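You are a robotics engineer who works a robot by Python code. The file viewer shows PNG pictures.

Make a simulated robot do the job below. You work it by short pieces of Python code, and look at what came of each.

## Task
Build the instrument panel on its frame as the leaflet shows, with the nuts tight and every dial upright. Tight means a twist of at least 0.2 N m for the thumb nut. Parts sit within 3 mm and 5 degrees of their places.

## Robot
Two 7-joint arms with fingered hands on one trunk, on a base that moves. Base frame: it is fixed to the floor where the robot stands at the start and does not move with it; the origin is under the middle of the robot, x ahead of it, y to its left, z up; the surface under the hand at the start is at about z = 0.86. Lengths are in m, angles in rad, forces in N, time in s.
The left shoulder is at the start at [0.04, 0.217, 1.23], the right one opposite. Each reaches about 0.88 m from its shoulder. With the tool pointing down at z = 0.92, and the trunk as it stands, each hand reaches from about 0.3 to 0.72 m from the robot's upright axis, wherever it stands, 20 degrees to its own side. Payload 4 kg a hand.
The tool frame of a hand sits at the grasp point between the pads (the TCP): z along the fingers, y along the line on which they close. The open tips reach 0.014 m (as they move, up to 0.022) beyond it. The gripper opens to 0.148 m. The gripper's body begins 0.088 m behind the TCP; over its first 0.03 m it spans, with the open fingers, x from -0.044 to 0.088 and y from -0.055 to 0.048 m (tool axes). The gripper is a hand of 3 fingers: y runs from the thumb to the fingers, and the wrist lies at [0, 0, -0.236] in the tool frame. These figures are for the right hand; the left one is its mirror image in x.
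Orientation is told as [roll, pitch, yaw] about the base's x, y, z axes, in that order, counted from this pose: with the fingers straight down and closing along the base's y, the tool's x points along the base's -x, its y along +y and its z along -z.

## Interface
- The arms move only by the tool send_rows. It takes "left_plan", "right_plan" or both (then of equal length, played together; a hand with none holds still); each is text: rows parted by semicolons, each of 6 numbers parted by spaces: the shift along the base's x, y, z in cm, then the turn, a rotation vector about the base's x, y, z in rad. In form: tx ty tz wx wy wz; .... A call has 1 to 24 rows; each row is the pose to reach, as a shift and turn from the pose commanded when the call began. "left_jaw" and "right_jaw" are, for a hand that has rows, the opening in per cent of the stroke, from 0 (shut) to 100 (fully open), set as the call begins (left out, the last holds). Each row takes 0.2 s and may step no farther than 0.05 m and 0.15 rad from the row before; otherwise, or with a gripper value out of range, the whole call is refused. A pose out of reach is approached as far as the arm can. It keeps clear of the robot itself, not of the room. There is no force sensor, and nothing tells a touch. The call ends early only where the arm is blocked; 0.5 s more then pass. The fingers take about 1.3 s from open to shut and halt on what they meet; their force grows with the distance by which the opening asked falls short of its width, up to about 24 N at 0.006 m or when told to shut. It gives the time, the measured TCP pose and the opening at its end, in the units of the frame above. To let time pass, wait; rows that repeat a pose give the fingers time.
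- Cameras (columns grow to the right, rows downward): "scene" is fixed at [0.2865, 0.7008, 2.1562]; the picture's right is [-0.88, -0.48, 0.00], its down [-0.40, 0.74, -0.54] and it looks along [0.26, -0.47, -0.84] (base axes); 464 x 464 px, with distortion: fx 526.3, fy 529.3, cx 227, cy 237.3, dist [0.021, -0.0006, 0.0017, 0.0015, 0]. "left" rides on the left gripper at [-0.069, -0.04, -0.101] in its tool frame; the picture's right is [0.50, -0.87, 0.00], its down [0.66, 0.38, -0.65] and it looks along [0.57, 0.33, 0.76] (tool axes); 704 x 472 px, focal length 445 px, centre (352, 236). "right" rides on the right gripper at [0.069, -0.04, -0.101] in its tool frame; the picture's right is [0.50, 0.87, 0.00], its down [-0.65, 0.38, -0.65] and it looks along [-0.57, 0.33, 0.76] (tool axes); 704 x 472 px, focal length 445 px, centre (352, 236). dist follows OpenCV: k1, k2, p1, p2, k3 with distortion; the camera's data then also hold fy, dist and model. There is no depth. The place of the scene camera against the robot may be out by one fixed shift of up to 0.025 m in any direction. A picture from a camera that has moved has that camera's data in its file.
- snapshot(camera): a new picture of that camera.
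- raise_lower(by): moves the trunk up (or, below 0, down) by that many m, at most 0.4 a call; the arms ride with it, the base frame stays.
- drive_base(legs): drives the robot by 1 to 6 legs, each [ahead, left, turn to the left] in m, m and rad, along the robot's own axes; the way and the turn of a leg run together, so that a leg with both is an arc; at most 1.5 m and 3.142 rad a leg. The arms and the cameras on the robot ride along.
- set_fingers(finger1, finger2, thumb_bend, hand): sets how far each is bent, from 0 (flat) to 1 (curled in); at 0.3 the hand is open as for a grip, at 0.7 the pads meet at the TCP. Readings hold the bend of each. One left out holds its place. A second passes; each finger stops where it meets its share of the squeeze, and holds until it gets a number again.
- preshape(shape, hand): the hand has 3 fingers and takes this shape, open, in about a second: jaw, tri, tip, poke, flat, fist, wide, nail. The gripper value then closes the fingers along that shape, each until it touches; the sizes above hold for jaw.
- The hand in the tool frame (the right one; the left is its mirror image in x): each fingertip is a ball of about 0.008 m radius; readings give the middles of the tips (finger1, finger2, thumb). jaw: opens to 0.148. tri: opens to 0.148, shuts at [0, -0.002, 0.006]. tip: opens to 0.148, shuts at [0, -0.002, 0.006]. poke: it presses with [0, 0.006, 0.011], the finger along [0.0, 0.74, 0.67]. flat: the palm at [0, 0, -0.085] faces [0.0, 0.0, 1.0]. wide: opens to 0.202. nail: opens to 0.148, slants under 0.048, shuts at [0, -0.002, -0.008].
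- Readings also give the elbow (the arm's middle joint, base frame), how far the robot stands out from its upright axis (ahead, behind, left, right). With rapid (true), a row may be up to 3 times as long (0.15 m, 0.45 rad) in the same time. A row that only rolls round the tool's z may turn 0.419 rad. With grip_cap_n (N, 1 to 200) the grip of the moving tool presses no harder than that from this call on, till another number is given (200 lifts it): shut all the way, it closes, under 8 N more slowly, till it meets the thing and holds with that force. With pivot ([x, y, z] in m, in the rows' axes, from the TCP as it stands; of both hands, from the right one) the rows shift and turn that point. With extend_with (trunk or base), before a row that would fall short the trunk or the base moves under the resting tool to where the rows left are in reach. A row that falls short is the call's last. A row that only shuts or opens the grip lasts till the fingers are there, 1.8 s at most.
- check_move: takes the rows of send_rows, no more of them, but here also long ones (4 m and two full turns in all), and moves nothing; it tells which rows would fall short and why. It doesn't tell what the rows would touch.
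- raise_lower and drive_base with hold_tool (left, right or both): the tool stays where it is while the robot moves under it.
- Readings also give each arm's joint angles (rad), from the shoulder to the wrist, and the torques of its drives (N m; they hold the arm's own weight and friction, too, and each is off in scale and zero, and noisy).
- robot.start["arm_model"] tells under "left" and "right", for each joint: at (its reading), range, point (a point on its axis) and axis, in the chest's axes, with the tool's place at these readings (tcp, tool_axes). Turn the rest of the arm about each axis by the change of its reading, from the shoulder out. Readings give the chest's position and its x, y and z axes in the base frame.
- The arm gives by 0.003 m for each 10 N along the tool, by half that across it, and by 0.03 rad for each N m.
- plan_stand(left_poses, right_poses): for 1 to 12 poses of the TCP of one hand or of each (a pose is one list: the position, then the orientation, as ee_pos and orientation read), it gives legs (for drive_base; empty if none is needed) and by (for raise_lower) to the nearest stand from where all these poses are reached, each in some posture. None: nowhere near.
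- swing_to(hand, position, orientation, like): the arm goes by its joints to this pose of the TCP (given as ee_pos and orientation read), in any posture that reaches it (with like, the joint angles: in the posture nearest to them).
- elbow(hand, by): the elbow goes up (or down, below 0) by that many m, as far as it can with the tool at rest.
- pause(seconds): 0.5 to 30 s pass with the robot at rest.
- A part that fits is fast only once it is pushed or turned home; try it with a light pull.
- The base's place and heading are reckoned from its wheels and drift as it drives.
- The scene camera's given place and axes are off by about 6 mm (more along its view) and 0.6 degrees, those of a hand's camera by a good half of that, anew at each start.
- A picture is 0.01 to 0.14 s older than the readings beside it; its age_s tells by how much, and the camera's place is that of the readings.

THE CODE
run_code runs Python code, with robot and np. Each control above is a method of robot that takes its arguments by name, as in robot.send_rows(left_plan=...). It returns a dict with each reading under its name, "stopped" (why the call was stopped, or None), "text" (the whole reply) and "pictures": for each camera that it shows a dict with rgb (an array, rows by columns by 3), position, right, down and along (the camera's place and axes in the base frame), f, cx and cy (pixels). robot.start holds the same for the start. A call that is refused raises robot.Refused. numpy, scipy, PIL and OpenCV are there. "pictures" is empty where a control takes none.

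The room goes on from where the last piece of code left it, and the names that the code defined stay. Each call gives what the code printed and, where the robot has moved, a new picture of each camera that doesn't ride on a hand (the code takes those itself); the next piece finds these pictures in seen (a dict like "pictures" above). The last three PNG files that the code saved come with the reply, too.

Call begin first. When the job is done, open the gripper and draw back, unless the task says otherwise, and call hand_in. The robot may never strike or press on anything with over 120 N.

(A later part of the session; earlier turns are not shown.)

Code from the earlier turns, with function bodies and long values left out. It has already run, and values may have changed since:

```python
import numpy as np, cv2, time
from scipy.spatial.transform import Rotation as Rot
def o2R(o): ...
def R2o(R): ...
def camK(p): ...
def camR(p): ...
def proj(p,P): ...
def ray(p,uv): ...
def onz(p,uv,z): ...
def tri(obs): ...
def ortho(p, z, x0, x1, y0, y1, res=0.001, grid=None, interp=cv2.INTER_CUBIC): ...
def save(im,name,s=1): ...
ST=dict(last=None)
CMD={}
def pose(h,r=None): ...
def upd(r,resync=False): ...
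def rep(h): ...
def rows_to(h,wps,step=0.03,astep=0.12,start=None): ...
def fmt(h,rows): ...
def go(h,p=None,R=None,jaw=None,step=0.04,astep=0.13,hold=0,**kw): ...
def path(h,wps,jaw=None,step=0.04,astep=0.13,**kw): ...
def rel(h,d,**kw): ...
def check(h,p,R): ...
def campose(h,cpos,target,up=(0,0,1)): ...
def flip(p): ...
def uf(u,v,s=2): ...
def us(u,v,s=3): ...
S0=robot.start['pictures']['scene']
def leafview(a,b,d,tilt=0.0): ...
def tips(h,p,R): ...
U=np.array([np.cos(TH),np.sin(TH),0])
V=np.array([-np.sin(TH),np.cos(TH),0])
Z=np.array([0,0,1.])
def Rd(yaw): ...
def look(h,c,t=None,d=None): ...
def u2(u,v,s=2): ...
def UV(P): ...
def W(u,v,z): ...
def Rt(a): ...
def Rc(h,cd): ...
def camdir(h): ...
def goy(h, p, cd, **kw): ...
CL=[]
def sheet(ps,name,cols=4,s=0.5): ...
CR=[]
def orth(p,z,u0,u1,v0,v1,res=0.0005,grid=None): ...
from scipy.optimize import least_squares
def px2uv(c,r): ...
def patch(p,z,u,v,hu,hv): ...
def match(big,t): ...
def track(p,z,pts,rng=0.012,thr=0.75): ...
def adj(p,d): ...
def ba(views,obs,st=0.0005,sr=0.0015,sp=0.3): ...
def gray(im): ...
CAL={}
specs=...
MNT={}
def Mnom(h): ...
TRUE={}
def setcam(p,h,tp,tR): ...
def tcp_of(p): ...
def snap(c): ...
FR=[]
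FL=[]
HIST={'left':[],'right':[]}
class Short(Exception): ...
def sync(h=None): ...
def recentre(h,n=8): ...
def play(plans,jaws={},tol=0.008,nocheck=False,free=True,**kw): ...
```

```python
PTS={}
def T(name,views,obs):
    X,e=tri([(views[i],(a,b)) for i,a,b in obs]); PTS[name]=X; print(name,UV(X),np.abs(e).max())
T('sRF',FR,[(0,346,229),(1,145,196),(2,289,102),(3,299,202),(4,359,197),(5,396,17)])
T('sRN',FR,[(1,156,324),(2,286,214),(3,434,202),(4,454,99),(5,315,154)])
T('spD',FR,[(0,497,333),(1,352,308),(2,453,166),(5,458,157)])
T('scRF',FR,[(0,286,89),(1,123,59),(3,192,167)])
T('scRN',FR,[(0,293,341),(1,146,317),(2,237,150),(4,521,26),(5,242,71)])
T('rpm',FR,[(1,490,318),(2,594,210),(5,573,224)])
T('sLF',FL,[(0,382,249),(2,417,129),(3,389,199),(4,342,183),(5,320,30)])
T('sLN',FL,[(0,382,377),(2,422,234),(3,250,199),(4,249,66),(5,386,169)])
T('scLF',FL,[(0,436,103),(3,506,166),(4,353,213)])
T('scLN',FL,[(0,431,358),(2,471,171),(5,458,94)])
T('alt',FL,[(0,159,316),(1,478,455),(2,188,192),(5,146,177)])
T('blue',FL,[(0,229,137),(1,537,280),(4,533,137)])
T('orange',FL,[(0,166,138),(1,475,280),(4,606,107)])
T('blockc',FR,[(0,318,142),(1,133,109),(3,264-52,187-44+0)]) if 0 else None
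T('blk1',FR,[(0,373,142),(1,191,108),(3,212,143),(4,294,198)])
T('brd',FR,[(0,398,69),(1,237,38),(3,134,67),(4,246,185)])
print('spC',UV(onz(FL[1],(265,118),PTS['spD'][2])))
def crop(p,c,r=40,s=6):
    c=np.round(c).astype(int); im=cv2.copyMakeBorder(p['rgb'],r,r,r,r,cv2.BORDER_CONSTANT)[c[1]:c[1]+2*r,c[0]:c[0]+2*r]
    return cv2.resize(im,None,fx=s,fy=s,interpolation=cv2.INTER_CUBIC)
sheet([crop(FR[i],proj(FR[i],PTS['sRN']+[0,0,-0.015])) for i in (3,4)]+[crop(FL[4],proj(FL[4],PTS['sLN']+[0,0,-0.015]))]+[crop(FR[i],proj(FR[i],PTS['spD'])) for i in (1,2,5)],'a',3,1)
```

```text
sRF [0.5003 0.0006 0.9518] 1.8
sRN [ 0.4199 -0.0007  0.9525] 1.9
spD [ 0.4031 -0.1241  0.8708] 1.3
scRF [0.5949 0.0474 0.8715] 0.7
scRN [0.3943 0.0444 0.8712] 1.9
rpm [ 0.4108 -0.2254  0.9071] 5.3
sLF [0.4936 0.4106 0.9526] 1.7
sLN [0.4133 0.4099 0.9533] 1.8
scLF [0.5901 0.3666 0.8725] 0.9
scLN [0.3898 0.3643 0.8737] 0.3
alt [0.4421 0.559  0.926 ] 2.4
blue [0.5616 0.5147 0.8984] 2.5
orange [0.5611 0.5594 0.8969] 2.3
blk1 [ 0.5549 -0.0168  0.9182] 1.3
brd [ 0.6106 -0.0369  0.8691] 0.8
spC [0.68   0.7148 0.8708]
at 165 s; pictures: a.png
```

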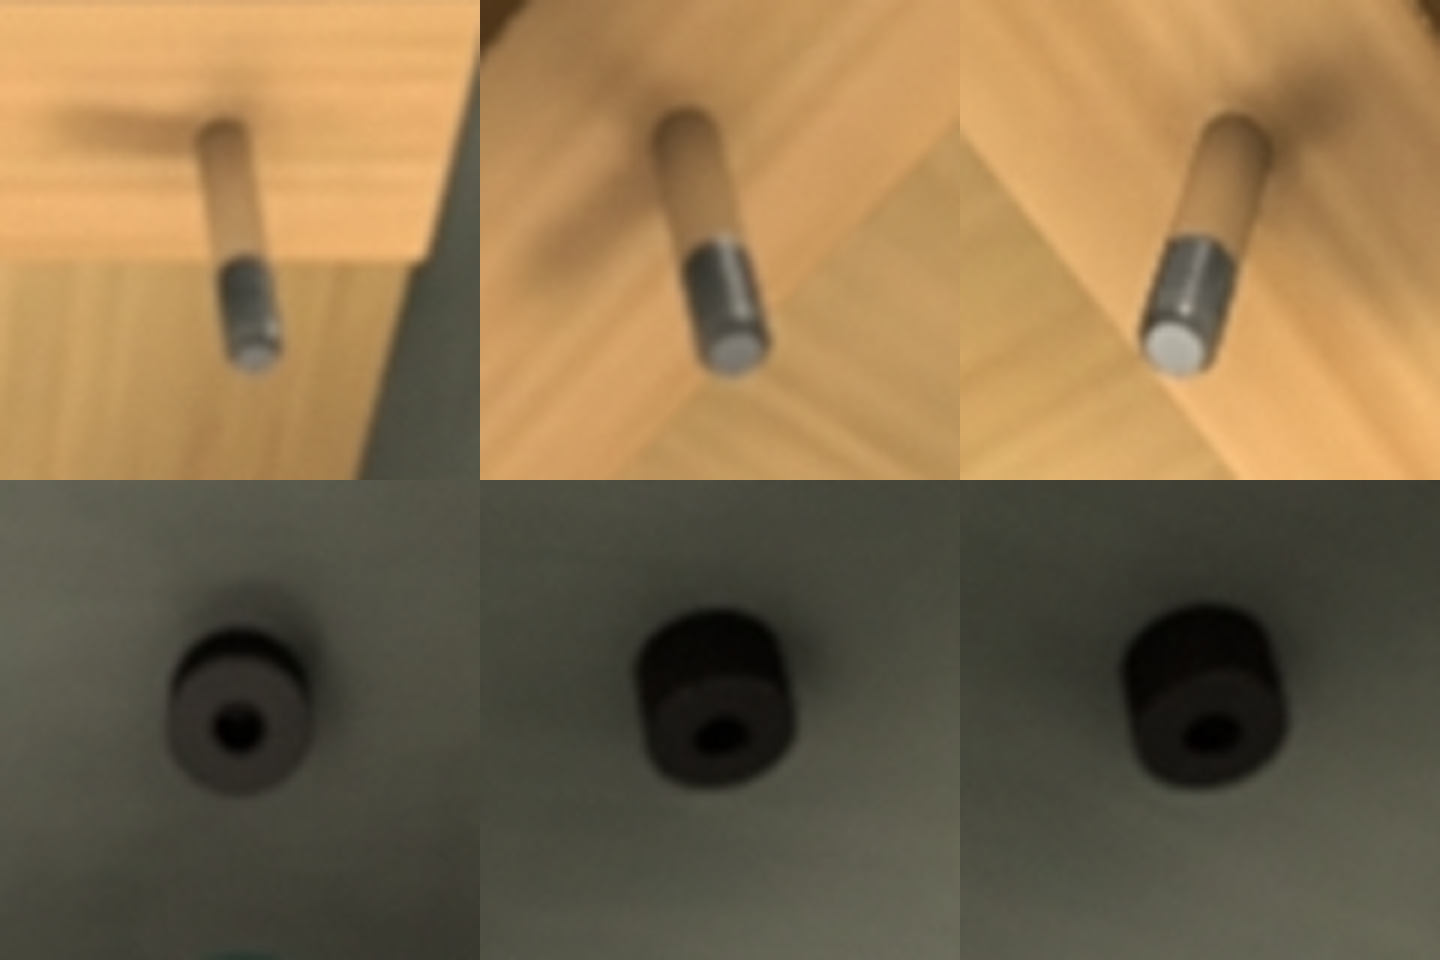

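```python
def jaw(h,pct,hold=2,**kw):
    r=play({h:[CMD[h]]*hold},{h:pct},free=False,**kw); return r
def fing(h):
    r=ST['last']; t=np.array(r[h+'_fingertips']); print(h,r[h+'_shape'],'w',r[h+'_width'],'bend',r[h+'_bend'],'tips',(t*1000).round(1).tolist(),'r',(np.hypot(t[:,0],t[:,1])*1000).round(1))
goy('right',W(0.55,0.05,1.06),0)
p,R=campose('left',W(0.55,0.34,1.15),W(0.55,0.05,1.08),(0,0,1)); print(UV(p),R2o(R),check('left',p,R))
ims=[]
for sh in ['jaw','tri','tip','nail']:
    upd(robot.preshape(shape=sh,hand='right')); fing('right')
    for pc in [50,25,13,0]:
        jaw('right',pc); fing('right')
        if pc==13: ims.append(snap('right'))
sheet(ims,'a',2,1)
```

```text
[0.5498 0.2164 1.1142] [0.34300602 0.52751968 1.82118469] every row is in reach
left fingertips at the last pose, as now bent (base frame): [[0.536, 0.058, 1.084], [0.566, -0.061, 1.156], [0.669, 0.007, 1.084]]
right jaw w 0.1478 bend [0.3, 0.3, 0.3] tips [[71.6, 40.6, 5.7], [-71.0, 40.9, 5.7], [0.0, -82.4, 6.2]] r [82.3 81.9 82.4]
right jaw w 0.0731 bend [0.5, 0.5, 0.5] tips [[37.3, 22.3, 5.7], [-38.7, 21.6, 6.6], [0.1, -44.8, 6.1]] r [43.5 44.3 44.8]
right jaw w 0.0352 bend [0.61, 0.61, 0.6] tips [[21.6, 12.4, 6.0], [-22.4, 12.7, 6.0], [0.4, -26.7, 6.2]] r [24.9 25.7 26.7]
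right jaw w 0.0199 bend [0.66, 0.66, 0.65] tips [[14.4, 8.3, 5.3], [-14.5, 8.0, 4.9], [-0.3, -17.4, 5.1]] r [16.6 16.6 17.4]
right jaw w 0.0 bend [0.71, 0.71, 0.7] tips [[5.6, 2.8, 5.9], [-4.6, 3.4, 5.2], [-0.5, -5.4, 5.1]] r [6.3 5.7 5.4]
right tri w 0.1388 bend [0.33, 0.34, 0.32] tips [[64.8, 36.4, 9.1], [-65.5, 37.5, 9.2], [-0.3, -78.5, 8.1]] r [74.3 75.5 78.5]
right tri w 0.0731 bend [0.5, 0.5, 0.5] tips [[39.1, 22.2, 5.8], [-38.8, 22.1, 5.8], [-0.7, -45.1, 5.4]] r [45.  44.7 45.1]
right tri w 0.0374 bend [0.6, 0.61, 0.6] tips [[21.8, 13.0, 5.8], [-21.7, 12.9, 5.4], [0.8, -25.9, 5.4]] r [25.4 25.2 25.9]
right tri w 0.0179 bend [0.68, 0.67, 0.65] tips [[11.3, 5.8, 4.2], [-12.2, 7.1, 4.4], [0.3, -15.5, 5.1]] r [12.7 14.1 15.5]
right tri w 0.0001 bend [0.71, 0.71, 0.7] tips [[4.5, 2.7, 5.5], [-4.7, 2.7, 5.3], [0.0, -4.7, 5.1]] r [5.2 5.4 4.7]
right tip w 0.1385 bend [0.32, 0.33, 0.32] tips [[68.0, 39.4, 7.8], [-65.8, 37.8, 8.1], [0.6, -76.4, 8.0]] r [78.6 75.9 76.4]
right tip w 0.0732 bend [0.5, 0.5, 0.5] tips [[38.0, 21.9, 6.5], [-38.4, 22.2, 5.7], [0.0, -45.4, 5.6]] r [43.9 44.4 45.4]
right tip w 0.036 bend [0.61, 0.61, 0.6] tips [[22.1, 12.8, 4.7], [-21.9, 12.5, 5.4], [0.2, -25.8, 6.2]] r [25.5 25.2 25.8]
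right tip w 0.0179 bend [0.65, 0.65, 0.65] tips [[15.7, 8.6, 5.7], [-15.2, 7.7, 5.9], [-0.2, -16.9, 5.3]] r [17.9 17.  16.9]
right tip w 0.0001 bend [0.71, 0.71, 0.7] tips [[5.1, 3.0, 6.0], [-4.8, 2.2, 5.6], [-0.6, -6.0, 5.3]] r [5.9 5.3 6. ]
right nail w 0.1388 bend [0.33, 0.34, 0.33] tips [[65.9, 38.4, 8.9], [-63.6, 36.5, 8.8], [0.1, -77.2, 8.5]] r [76.3 73.3 77.2]
right nail w 0.0731 bend [0.5, 0.5, 0.5] tips [[39.0, 23.3, 5.8], [-38.5, 21.9, 6.0], [0.1, -45.2, 6.0]] r [45.4 44.3 45.2]
right nail w 0.0368 bend [0.65, 0.65, 0.53] tips [[23.3, 12.5, -8.1], [-22.1, 13.7, -7.6], [0.7, -26.7, -7.5]] r [26.4 26.  26.7]
right nail w 0.0196 bend [0.71, 0.71, 0.58] tips [[14.7, 7.6, -8.0], [-14.9, 9.3, -8.1], [-0.4, -18.5, -8.0]] r [16.5 17.6 18.5]
right nail w 0.0 bend [0.75, 0.75, 0.83] tips [[4.3, 4.0, -8.1], [-6.5, 4.0, -9.7], [-0.2, -5.2, -7.4]] r [5.9 7.6 5.2]
at 196 s; pictures: scene, a.png
```

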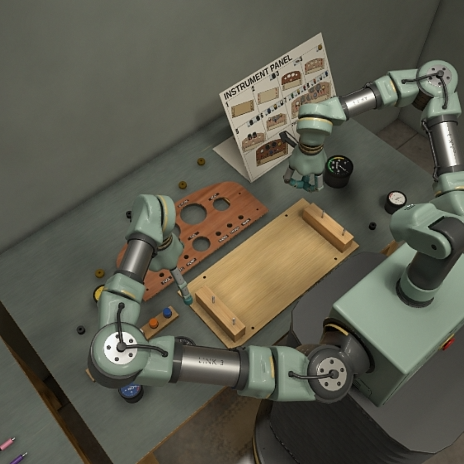

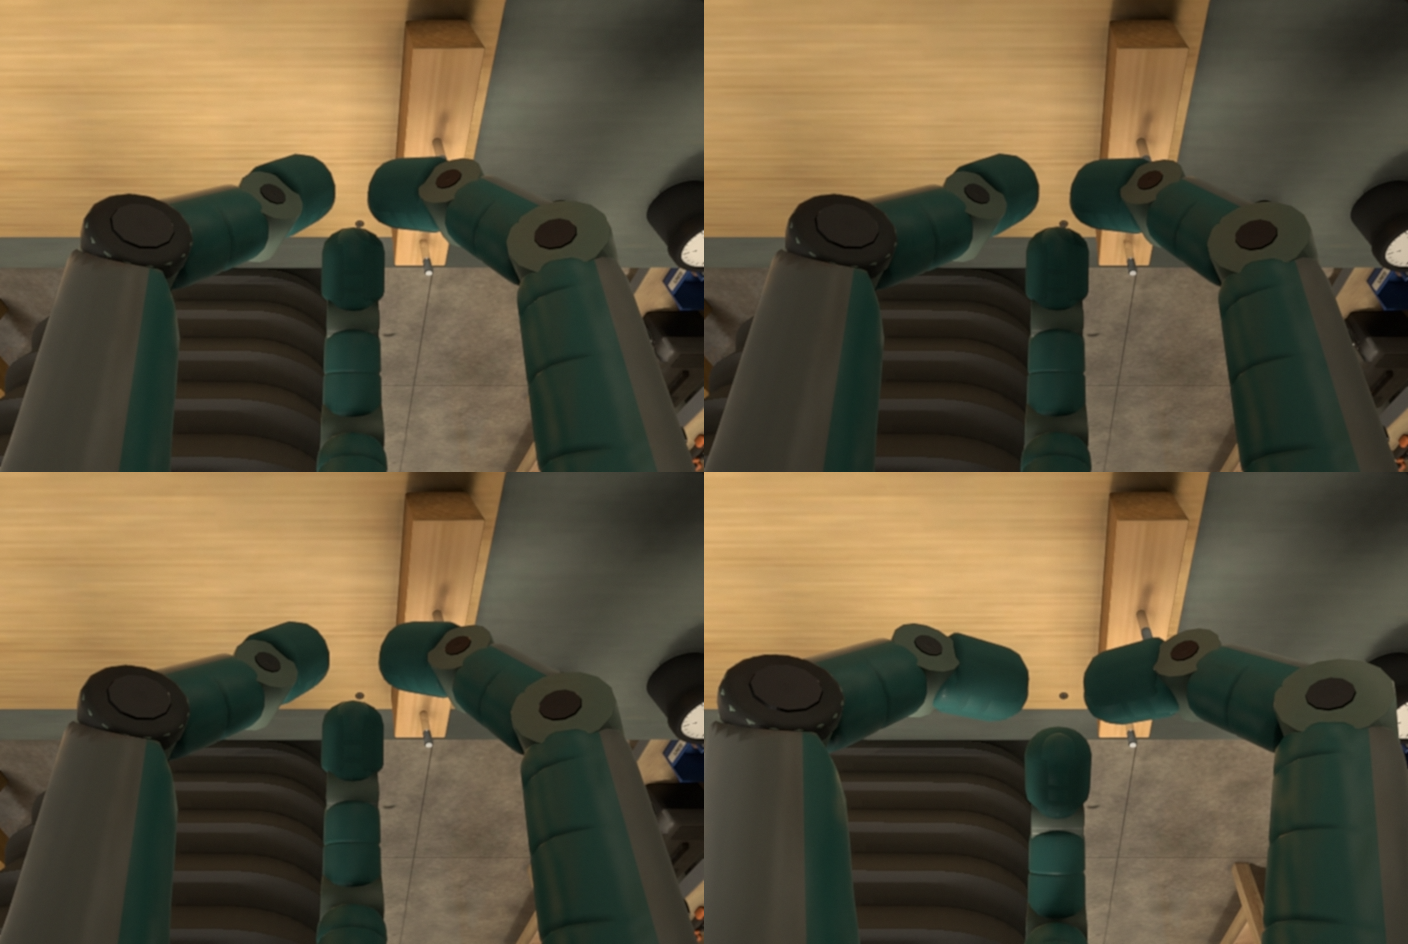

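```python
upd(robot.preshape(shape='jaw',hand='right'))
goy('right',W(0.55,0.05,1.06),-30)
p,R=campose('left',W(0.55,0.34,1.12),W(0.55,0.05,1.08),(0,0,1)); print(UV(p),tips('left',p,R)@np.array([U,V,Z]).T)
goy('left',W(0.55,0.35,1.1),90); go('left',p,R)
ims=[]
for sh,pc in [('jaw',14),('jaw',40),('tip',14),('nail',14)]:
    if sh!=ST['last']['right_shape']: upd(robot.preshape(shape=sh,hand='right'))
    jaw('right',pc,hold=6); fing('right'); q=snap('left'); ims.append(crop(q,proj(q,pose('right')[0]+[0,0,0.04]),110,3)[::-1,::-1])
sheet(ims,'a',2,1)
```

```text
[0.5498 0.2134 1.0967] [[0.47892524 0.24034617 1.06508823]
 [0.54975696 0.14794838 1.14586227]
 [0.62118293 0.24010914 1.06514978]]
right jaw w 0.0205 bend [0.65, 0.65, 0.64] tips [[15.7, 9.1, 6.1], [-14.8, 8.6, 5.8], [0.1, -17.9, 6.0]] r [18.1 17.1 17.9]
right jaw w 0.0596 bend [0.54, 0.54, 0.54] tips [[33.0, 18.6, 5.6], [-32.7, 19.1, 5.9], [0.2, -38.1, 5.5]] r [37.9 37.9 38.1]
right tip w 0.0212 bend [0.65, 0.65, 0.64] tips [[16.3, 9.4, 6.0], [-15.0, 9.5, 6.2], [0.0, -18.9, 6.8]] r [18.8 17.8 18.9]
right nail w 0.0206 bend [0.7, 0.7, 0.58] tips [[15.9, 9.3, -7.5], [-16.0, 9.3, -7.6], [-0.6, -18.1, -7.8]] r [18.4 18.5 18.1]
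at 218 s; pictures: scene, a.png
```

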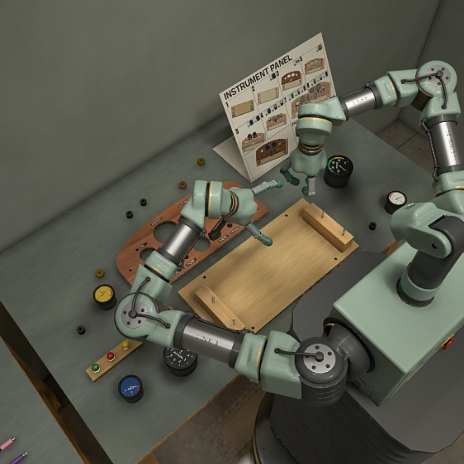

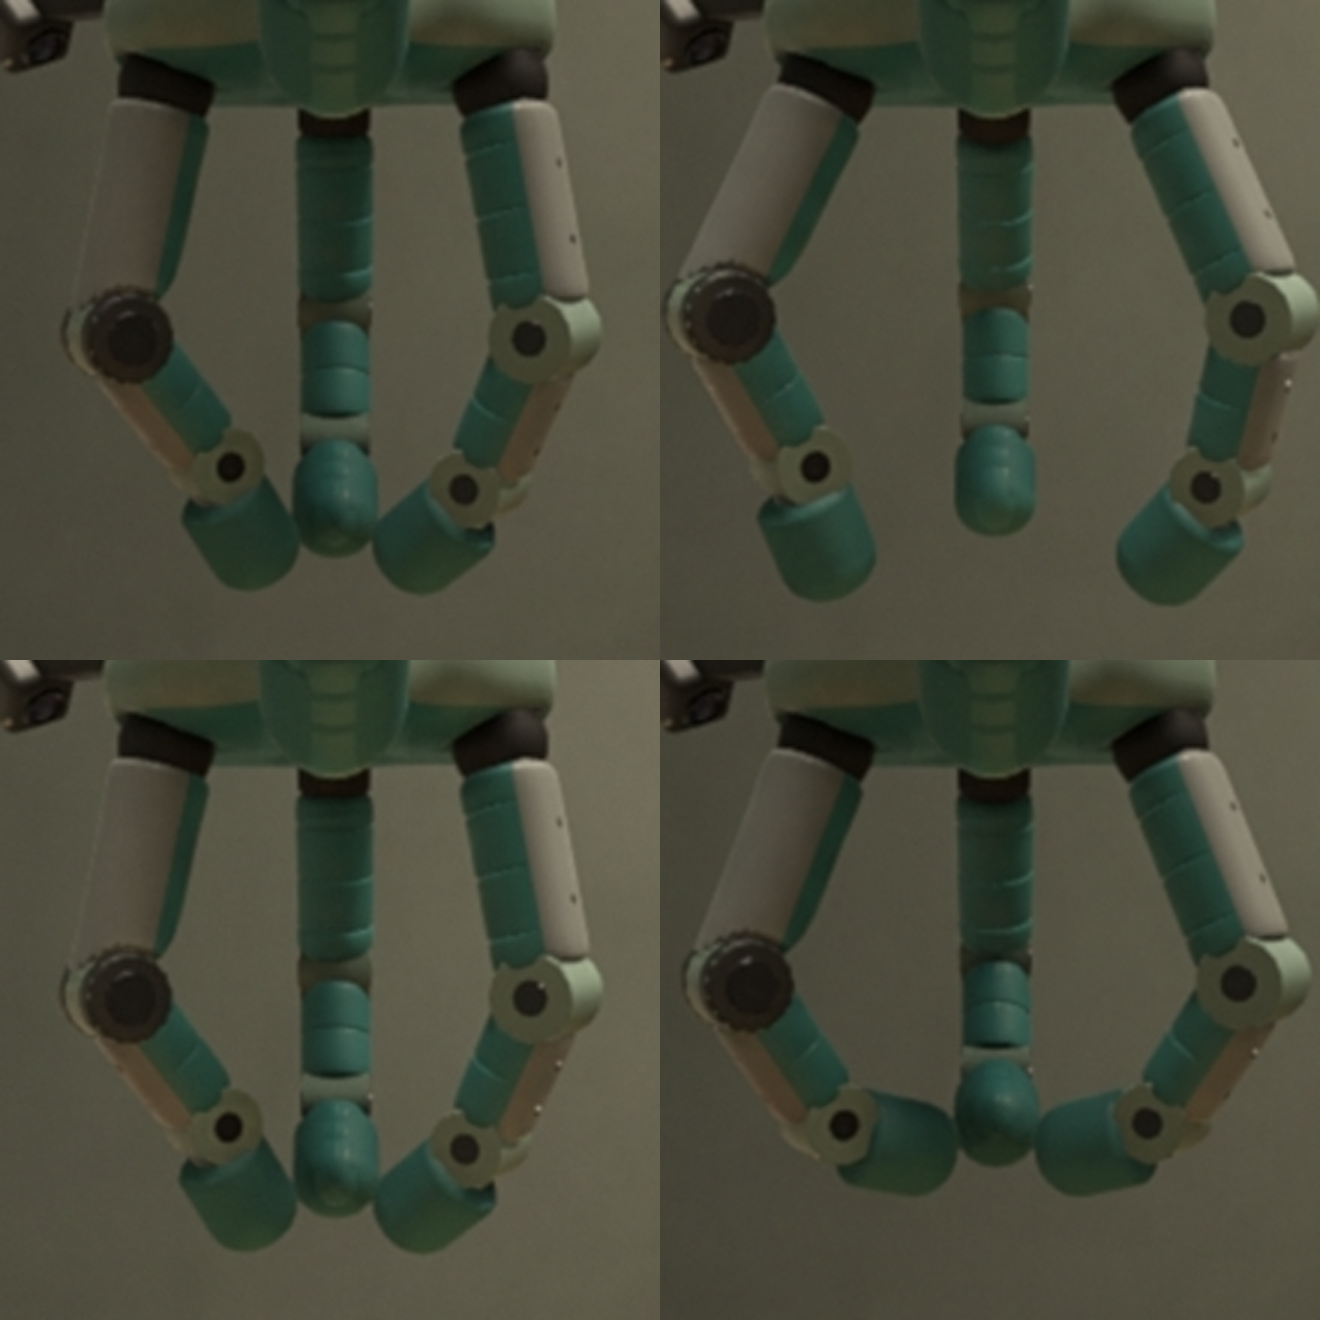

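```python
from scipy.ndimage import map_coordinates, gaussian_filter1d
def circ(c,r,a0=0,a1=360,n=60,R=None):
    a=np.radians(np.linspace(a0,a1,n)); d=np.c_[np.cos(a),np.sin(a),0*a]*r
    return np.array(c)+(d if R is None else d@R.T)
def azim(p,c): d=np.array(p['position'])-c; return np.degrees(np.arctan2(d[1],d[0]))
def sides(p,c,r,z0,z1,n=12):
    d=np.array(p['position'])[:2]-np.array(c)[:2]; a=np.arctan2(d[1],d[0]); b=np.arccos(min(1,r/np.linalg.norm(d)))
    return [np.c_[np.full(n,c[0]+r*np.cos(a+s*b)),np.full(n,c[1]+r*np.sin(a+s*b)),np.linspace(z0,z1,n)] for s in(1,-1)]
def teal(im):
    f=im.astype(np.float32); m=(f[...,1]>1.45*f[...,0]+3)&(f[...,2]>1.25*f[...,0]+2)&(f[...,1]>f[...,2]*0.95)&(f[...,2]>0.68*f[...,1])&(f[...,1]>18)
    m=cv2.morphologyEx(m.astype(np.uint8),cv2.MORPH_OPEN,np.ones((3,3)))
    return cv2.dilate(m,np.ones((7,7),np.uint8))>0
def prep(p):
    if 'lg' not in p:
        p['lg']=cv2.GaussianBlur(np.log(p['rgb'].astype(np.float32)+25),(0,0),0.6); p['ln']=cv2.GaussianBlur(p['rgb'].astype(np.float32),(0,0),0.6); p['mask']=teal(p['rgb'])
def efit(model,x0,ws=(4,2.5,1.5),prior=None,gmin=2.0,usemask=True,fs=0.25):
    # model(x)-> list of (picture, Nx3 points)
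    x=np.array(x0,float); x0=x.copy()
    for w in ws:
        cur=model(x); T_=[]
        for p,P in cur:
            prep(p); uv=proj(p,P); t=np.gradient(uv,axis=0); t/=np.linalg.norm(t,axis=1,keepdims=True)+1e-12; nn=np.c_[-t[:,1],t[:,0]]
            s=np.arange(-w-1,w+1.01,0.125); Q=uv[:,None]+s[None,:,None]*nn[:,None]
            pr=np.mean([np.stack([map_coordinates(p['ln'][...,k],[Q[...,1]+o*t[:,1:2],Q[...,0]+o*t[:,0:1]],order=1,mode='nearest') for k in range(3)],-1) for o in(-.7,0,.7)],0)
            g=np.linalg.norm(gaussian_filter1d(pr,4,axis=1,order=1,mode='nearest'),axis=2)*8
            gi=g[:,8:-8]; j=gi.argmax(1); mx=gi.max(1); ok=(j>0)&(j<gi.shape[1]-1)&(mx>gmin)
            E=uv+s[8:-8][j][:,None]*nn
            ok&=(E[:,0]>2)&(E[:,0]<p['rgb'].shape[1]-3)&(E[:,1]>2)&(E[:,1]<p['rgb'].shape[0]-3)
            if usemask: ok&=~p['mask'][np.clip(E[:,1].round().astype(int),0,p['rgb'].shape[0]-1),np.clip(E[:,0].round().astype(int),0,p['rgb'].shape[1]-1)]
            T_.append((E,nn,ok))
        def f(x):
            r=[(((proj(p,P)-E)*nn).sum(1))[ok] for (p,P),(E,nn,ok) in zip(model(x),T_)]
            if prior is not None: r.append((x-x0)/np.array(prior)*0.3)
            return np.concatenate(r)
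        s_=least_squares(f,x,loss='cauchy' if w<3 else 'soft_l1',f_scale=fs if w<3 else 0.6,x_scale=0.001); x=s_.x
    r=f(x); efit.last=(model(x),T_); efit.q=(round(float(np.median(np.abs(r))),2),len(r),sum(len(t[2]) for t in T_))
    return x
def draw(p,curves,c=None,r=45,s=5,pts=None,fl=False):
    c=np.round(proj(p,np.vstack(curves).mean(0)) if c is None else c).astype(int); im=crop(p,c,r,s).copy()
    im=(255*(im/255.)**0.7).astype(np.uint8)
    for P in curves:
        for q in (proj(p,P)-c+r+0.5)*s-0.5: cv2.circle(im,tuple(int(v*16) for v in q),16,(255,60,255),-1,cv2.LINE_AA,4)
    if pts is not None:
        for q in (np.array(pts)-c+r+0.5)*s-0.5: cv2.circle(im,tuple(int(v*16) for v in q),16,(0,255,0),-1,cv2.LINE_AA,4)
    return np.ascontiguousarray(im[::-1,::-1]) if fl else im
def showfit(r=45,s=5,fl=False):
    cur,T_=efit.last; ps=[]
    for p,_ in cur:
        if not any(p is q for q in ps): ps.append(p)
    return [draw(p,[P for q,P in cur if q is p],r=r,s=s,fl=fl) for p in ps]
def cylm(p,c,r,z0,z1,rh=None,top=True):
    a=azim(p,c); o=[(p,circ([c[0],c[1],z1],r,a+(0 if top else 90),a+(360 if top else 270),40)),(p,circ([c[0],c[1],z0],r,a-75,a+75,20))]+[(p,s) for s in sides(p,c,r,z0+0.002,z1-0.002,8)]
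    if rh: o.append((p,circ([c[0],c[1],z1],rh,0,360,20)))
    return o
vs=[FR[0],FR[1],FR[2],FR[5]]
def m(x): return sum([cylm(p,np.r_[x[5+2*i:7+2*i],x[0]],x[1],x[0]-x[2],x[0],x[3]) for i,p in enumerate(vs)],[])
x0=np.r_[0.871,0.0098,0.015,0.0034,0,np.concatenate([onz(p,uv,0.871)[:2] for p,uv in zip(vs,[(497,333),(352,308),(453,166),(458,157)])])]
x=efit(m,x0,prior=[1e-5]+[0.01]*12,gmin=1); print(x.round(4),efit.q)
sheet(showfit(25,8),'a',4,1)
```

```text
[ 0.871   0.01    0.0133  0.0034  0.      0.3305 -0.2608  0.3315 -0.2597  0.33   -0.2598  0.3307 -0.2621] (0.13, 387, 384)
at 218 s; pictures: a.png
```

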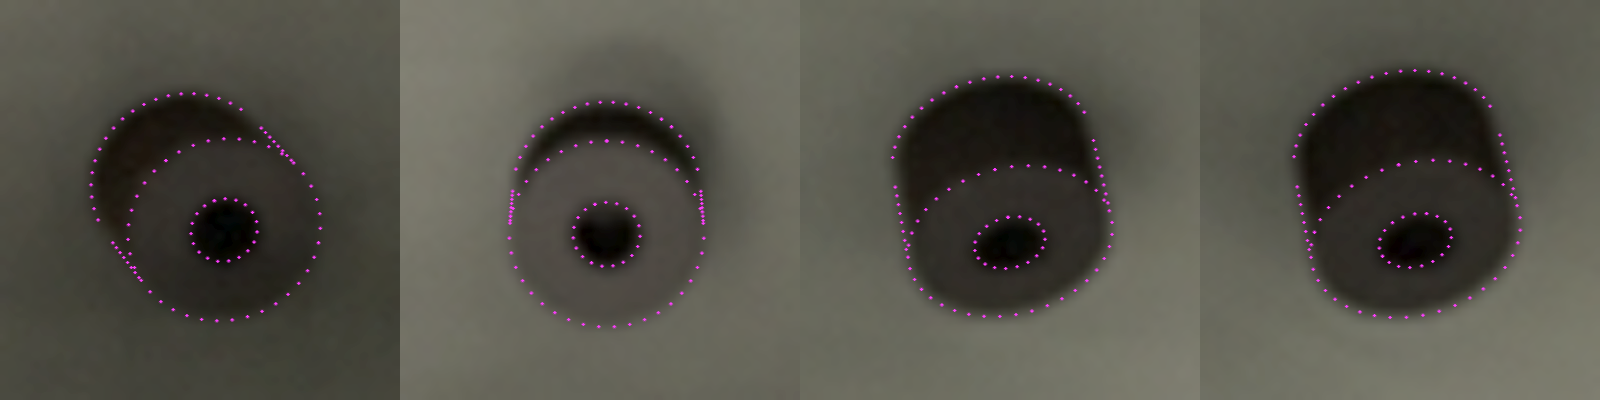

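```python
ZT=0.858
def pct(w): return w/0.148*100
goy('left',W(0.55,0.45,1.10),60)
upd(robot.preshape(shape='jaw',hand='right'))
recentre('right')
sp=PTS['spD']
goy('right',[sp[0],sp[1],1.0],30,jaw=pct(0.042)); go('right',[sp[0],sp[1],0.905],step=0.025,hold=1); rep('right'); fing('right')
q=snap('right')
def fit_cyl(q,c,r,hh,rh,zsig=0.002,ws=(8,4,2,1.5),gmin=1,top=True):
    return efit(lambda x: cylm(q,x,r,x[2]-hh,x[2],rh,top),c,ws=ws,prior=[0.05,0.05,zsig],gmin=gmin)
x=fit_cyl(q,sp,0.010,0.0133,0.0034,0.01); print(x,efit.q,'tcp',tcp_of(q)[0],'cmd',CMD['right'][0])
save(q,'a',1.5); sheet(showfit(60,6),'b',1,1)
```

```text
right pos [0.3315, -0.2602, 0.9044] ori [-0.004, -0.001, 2.773] w 0.0407 q [1.81, 1.34, -2.16, 2.41, -2.26, 1.53, -0.92] t 225.9
right jaw w 0.0407 bend [0.59, 0.59, 0.59] tips [[24.7, 15.8, 6.5], [-24.3, 14.7, 5.4], [0.9, -29.1, 5.7]] r [29.3 28.4 29.1]
[ 0.32833614 -0.2605449   0.86292172] (0.31, 43, 96) tcp [ 0.33094561 -0.26068317  0.90458721] cmd [ 0.33189372 -0.26032261  0.905     ]
at 226 s; pictures: scene, a.png, b.png
```

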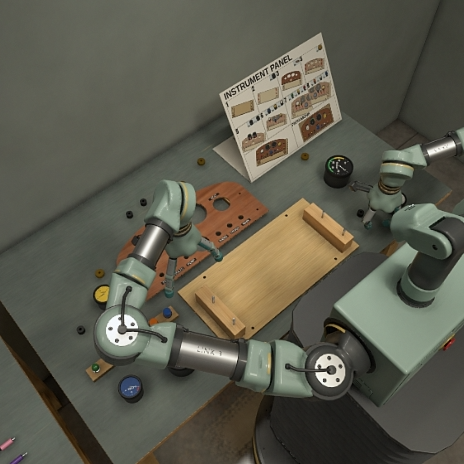

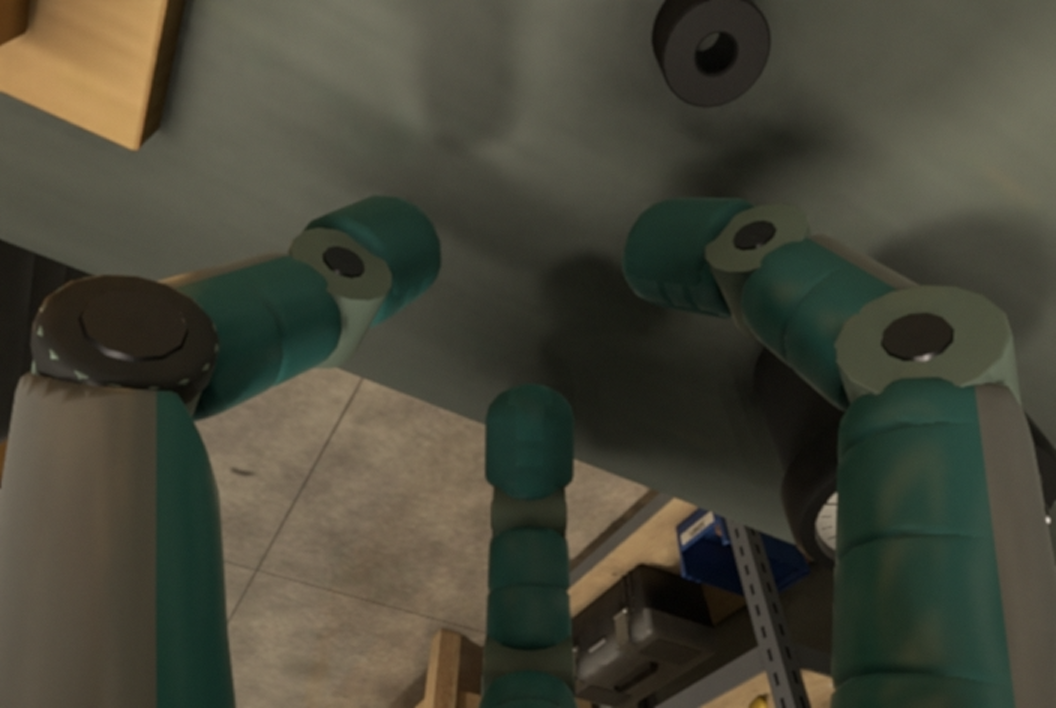

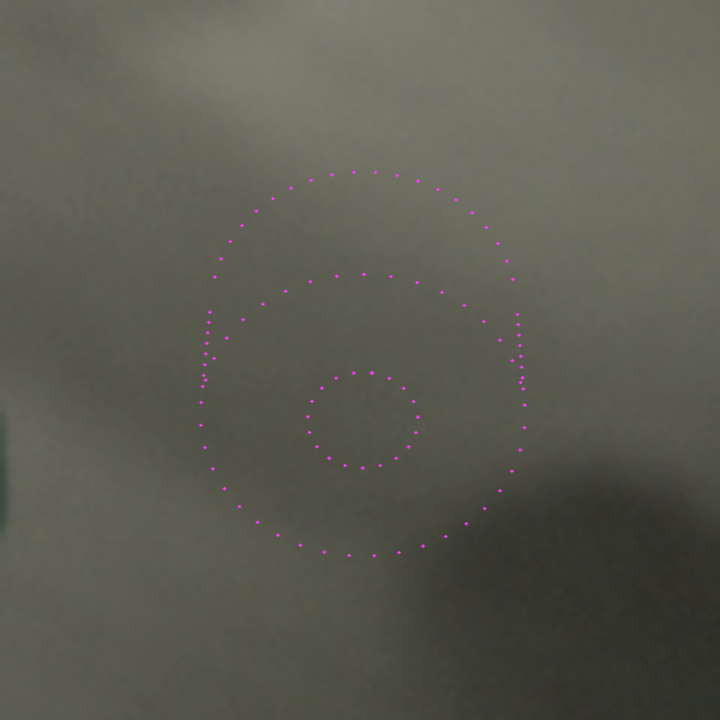

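```python
print(UV(onz(q,(477,35),0.871)),UV(PTS['spD']))
print('corner now',UV(onz(q,(91,98),0.870)),'before',UV(onz(FR[1],(251,333),0.870)))
print(ST['last']['text'])
print(q['position'],q['along'],q['raw'],q['tcp'])
a=S0['rgb'][170:270,330:430]; b=seen['scene']['rgb'][170:270,330:430]
sheet([a,b],'a',2,7)
```

```text
[ 0.4582 -0.1326  0.871 ] [ 0.4031 -0.1241  0.8708]
corner now [ 0.3809 -0.0398  0.87  ] before [ 0.3804 -0.0406  0.87  ]
clock: 225.9
left_ee_pos: [0.6748, 0.2234, 1.0981]
left_orientation: [0.005, 0.002, 1.207]
left_width: 0.1477
left_shape: jaw
left_bend: [0.3, 0.3, 0.3]
left_fingertips: [[-0.071, 0.0409, 0.006], [0.0707, 0.0409, 0.0062], [0.0003, -0.0822, 0.0061]]
left_joint angles: [1.908, 0.82, -1.639, 1.916, -1.976, 2.039, 0.415]
left_joint torques: [16.16, -3.13, 5.59, -0.84, -0.08, 0.12, 0.15]
left_elbow: [0.6136, 0.4957, 1.305]
right_ee_pos: [0.3315, -0.2602, 0.9044]
right_orientation: [-0.004, -0.001, 2.773]
right_width: 0.0407
right_shape: jaw
right_bend: [0.59, 0.59, 0.59]
right_fingertips: [[0.0247, 0.0158, 0.0065], [-0.0243, 0.0147, 0.0054], [0.0009, -0.0291, 0.0057]]
right_joint angles: [1.81, 1.34, -2.164, 2.414, -2.26, 1.532, -0.923]
right_joint torques: [8.4, -4.84, 7.1, -0.78, -0.01, -0.27, 0.1]
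right_elbow: [0.1103, -0.4138, 1.2269]
right joints allow a turn about the tool's z of: [4.014, -2.094]
trunk travel left (down, up): [-0.388, 0.118]
robot x, y, heading: [0.1721, 0.1687, -0.362]
stands out: [0.542, 0.276, 0.529, 0.638]
chest position: [0.1753, 0.1656, 1.2148]
chest axes: [[0.9353, -0.3538, -0.0036], [0.3538, 0.9353, 0.0006], [0.0032, -0.0018, 1.0]]
[ 0.41392662 -0.24675126  1.00574578] [-0.6460647  -0.10323527 -0.75626905] (array([ 0.33039122, -0.26116635,  0.90477441]), array([[ 0.93306316, -0.35971049,  0.00122923],
       [-0.35971245, -0.93306032,  0.00232134],
       [ 0.00031193, -0.00260813, -0.99999655]])) (array([ 0.3315, -0.2602,  0.9044]), array([[ 0.93283487, -0.36030382,  0.00050838],
       [-0.36030279, -0.93282644,  0.00409163],
       [-0.001     , -0.00399999, -0.9999915 ]]))
at 226 s; pictures: a.png
```

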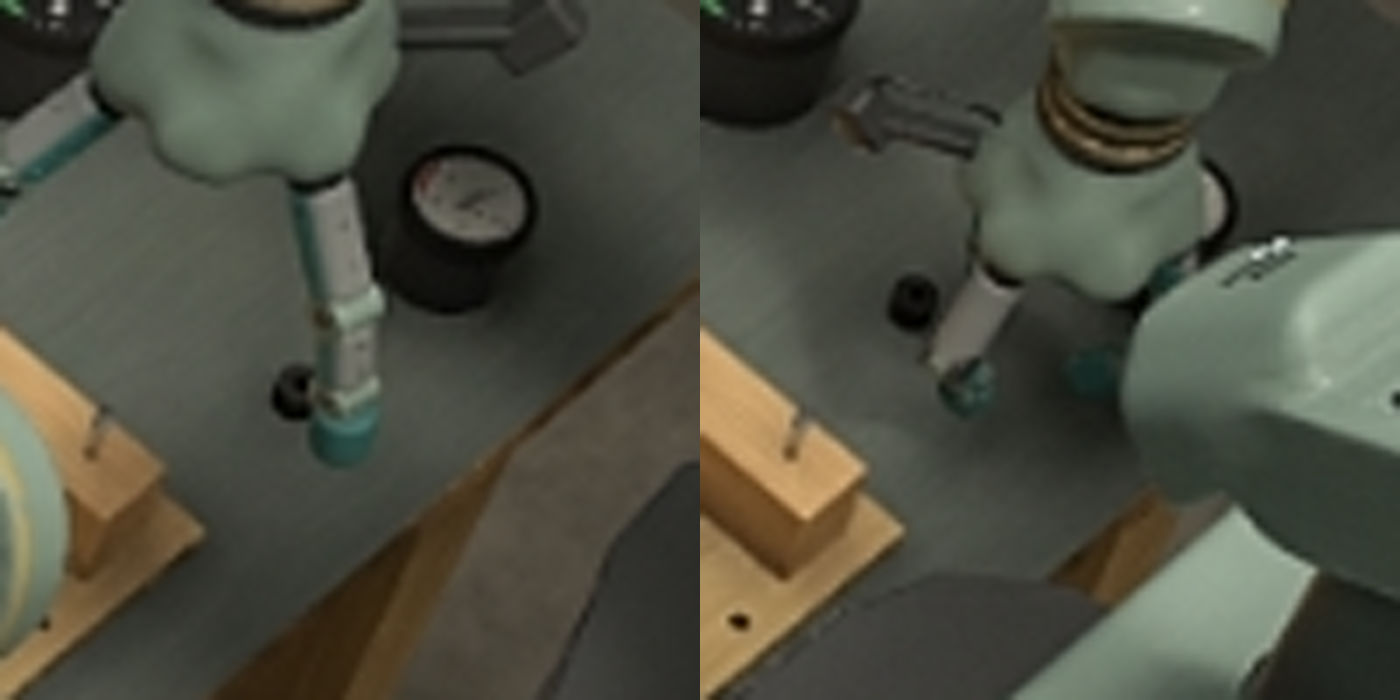

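```python
sp=onz(q,(477,35),0.871)
go('right',CMD['right'][0]+[0,0,0.03],step=0.015)
go('right',[sp[0],sp[1],0.935],step=0.02); go('right',[sp[0],sp[1],0.905],step=0.01); rep('right')
q=snap('right')
x=fit_cyl(q,sp,0.010,0.0133,0.0034,0.01); print(x,efit.q,'tcp',tcp_of(q)[0],'cmd',CMD['right'][0])
save(q,'a',1.5); sheet(showfit(60,6),'b',1,1)
```

```text
right pos [0.3818, -0.2882, 0.9049] ori [-0.004, -0.001, 2.773] w 0.0407 q [1.77, 1.25, -2.09, 2.22, -2.16, 1.5, -1.02] t 229.1
[ 0.38133905 -0.28684822  0.87336708] (0.37, 87, 96) tcp [ 0.38142943 -0.28755478  0.90384642] cmd [ 0.38021393 -0.28800062  0.905     ]
at 229 s; pictures: scene, a.png, b.png
```

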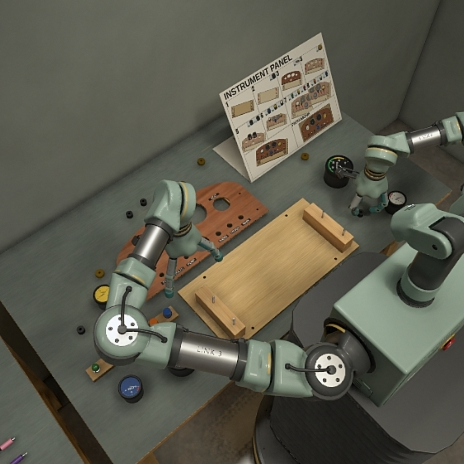

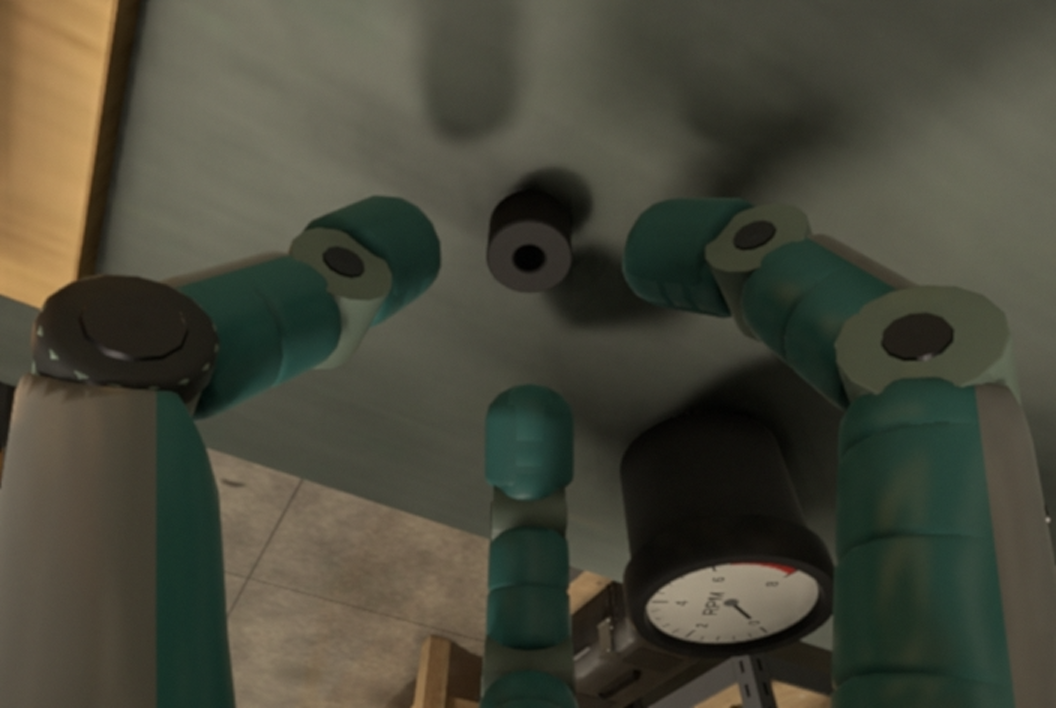

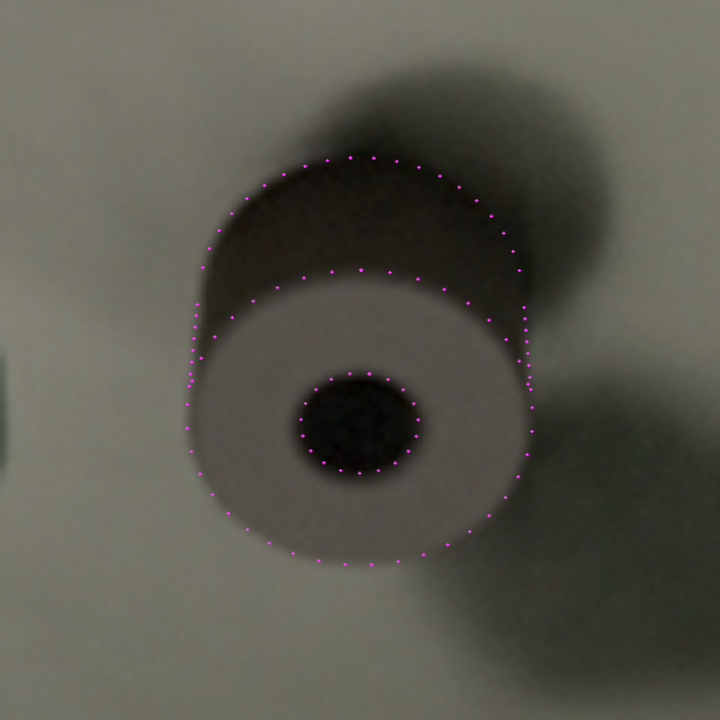

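```python
def cmdcam(p): return setcam(p,p['h'],*p['cmd'])
qa=q
go('right',CMD['right'][0]+[0,0,-0.02],step=0.008); qb=snap('right')
def topm(p,c,r,rh=None):
    o=[(p,circ(c,r,0,354,60))]
    if rh: o.append((p,circ(c,rh,0,348,30)))
    return o
for qq in (qa,qb):
    x=efit(lambda x: topm(qq,x[:3],0.010,x[3]),np.r_[0.3813,-0.2868,0.8725,0.0037],ws=(8,4,2,1.5)); print(x.round(5),efit.q,tcp_of(qq)[0].round(4),qq['cmd'][0].round(4))
A,B=cmdcam(qa),cmdcam(qb)
x=efit(lambda x: topm(A,x[:3],x[4],x[3])+topm(B,x[:3],x[4],x[3]),np.r_[0.380,-0.287,0.8735,0.0037,0.01],ws=(8,4,2,1.5)); print(x.round(5),efit.q)
sheet(showfit(60,6),'b',2,1)
```

```text
[ 0.37892 -0.28713  0.87007  0.00382] (0.12, 89, 90) [ 0.3814 -0.2876  0.9038] [ 0.3802 -0.288   0.905 ]
[ 0.37699 -0.28775  0.87017  0.0039 ] (0.15, 81, 90) [ 0.3803 -0.2874  0.8842] [ 0.3802 -0.288   0.885 ]
[ 0.38213 -0.28702  0.87825  0.00363  0.00948] (0.23, 157, 180)
at 230 s; pictures: scene, b.png
```

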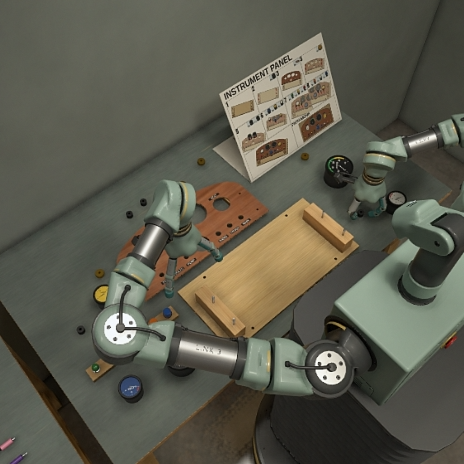

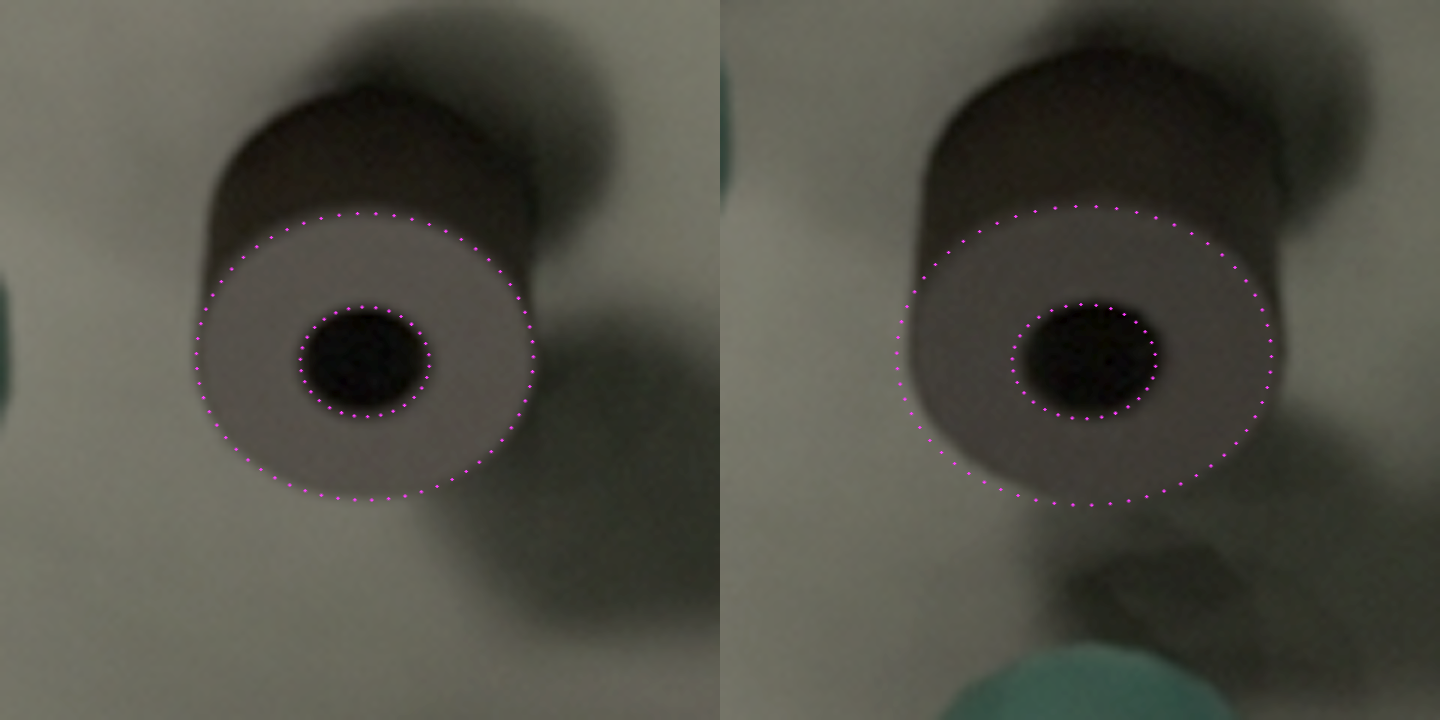

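```python
SPR=(0.010,0.00385)
def fit_top(q,c,r,rh,ws=(8,4,2,1.5),zsig=0.01,gmin=1.0):
    return efit(lambda x: topm(q,x,r,rh),c,ws=ws,prior=[0.05,0.05,zsig],gmin=gmin)
def intool(q,X): p,R=tcp_of(q); return R.T@(X-p)
x=fit_top(qb,[0.377,-0.2877,0.8702],*SPR); d=x-tcp_of(qb)[0]; print(d)
go('right',CMD['right'][0]+[d[0],d[1],0]); go('right',CMD['right'][0]+[0,0,d[2]+0.0028],step=0.005); rep('right')
qc=snap('right'); x=fit_top(qc,x,*SPR); print(x,efit.q,(x-tcp_of(qc)[0])*1000); ims=showfit(90,4)
jaw('right',0,hold=3,grip_cap_n=8); fing('right'); rep('right')
qd=snap('right'); x=fit_top(qd,x,*SPR); print(x,efit.q,(x-tcp_of(qd)[0])*1000); ims+=showfit(90,4)
sheet(ims,'a',2,1)
```

```text
[-0.00325221 -0.00032506 -0.01401971]
right pos [0.3778, -0.2881, 0.8747] ori [-0.002, 0.002, 2.772] w 0.0412 q [1.64, 1.23, -2.08, 2.19, -2.23, 1.41, -0.97] t 231.9
[ 0.37880233 -0.28715139  0.87149828] (0.28, 86, 90) [ 1.2113654   0.63248036 -3.34263006]
right jaw w 0.0131 bend [0.65, 0.65, 0.67] tips [[14.9, 9.2, 5.7], [-14.0, 8.3, 6.9], [-0.4, -15.7, 7.0]] r [17.5 16.3 15.7]
right pos [0.3794, -0.2863, 0.8753] ori [-0.005, 0.004, 2.772] w 0.0131 q [1.64, 1.23, -2.08, 2.18, -2.22, 1.41, -0.97] t 233.2
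[ 0.3776263  -0.28799867  0.87235421] (0.28, 65, 90) [-0.82580724 -1.42742382 -3.30924608]
at 233 s; pictures: scene, a.png
```

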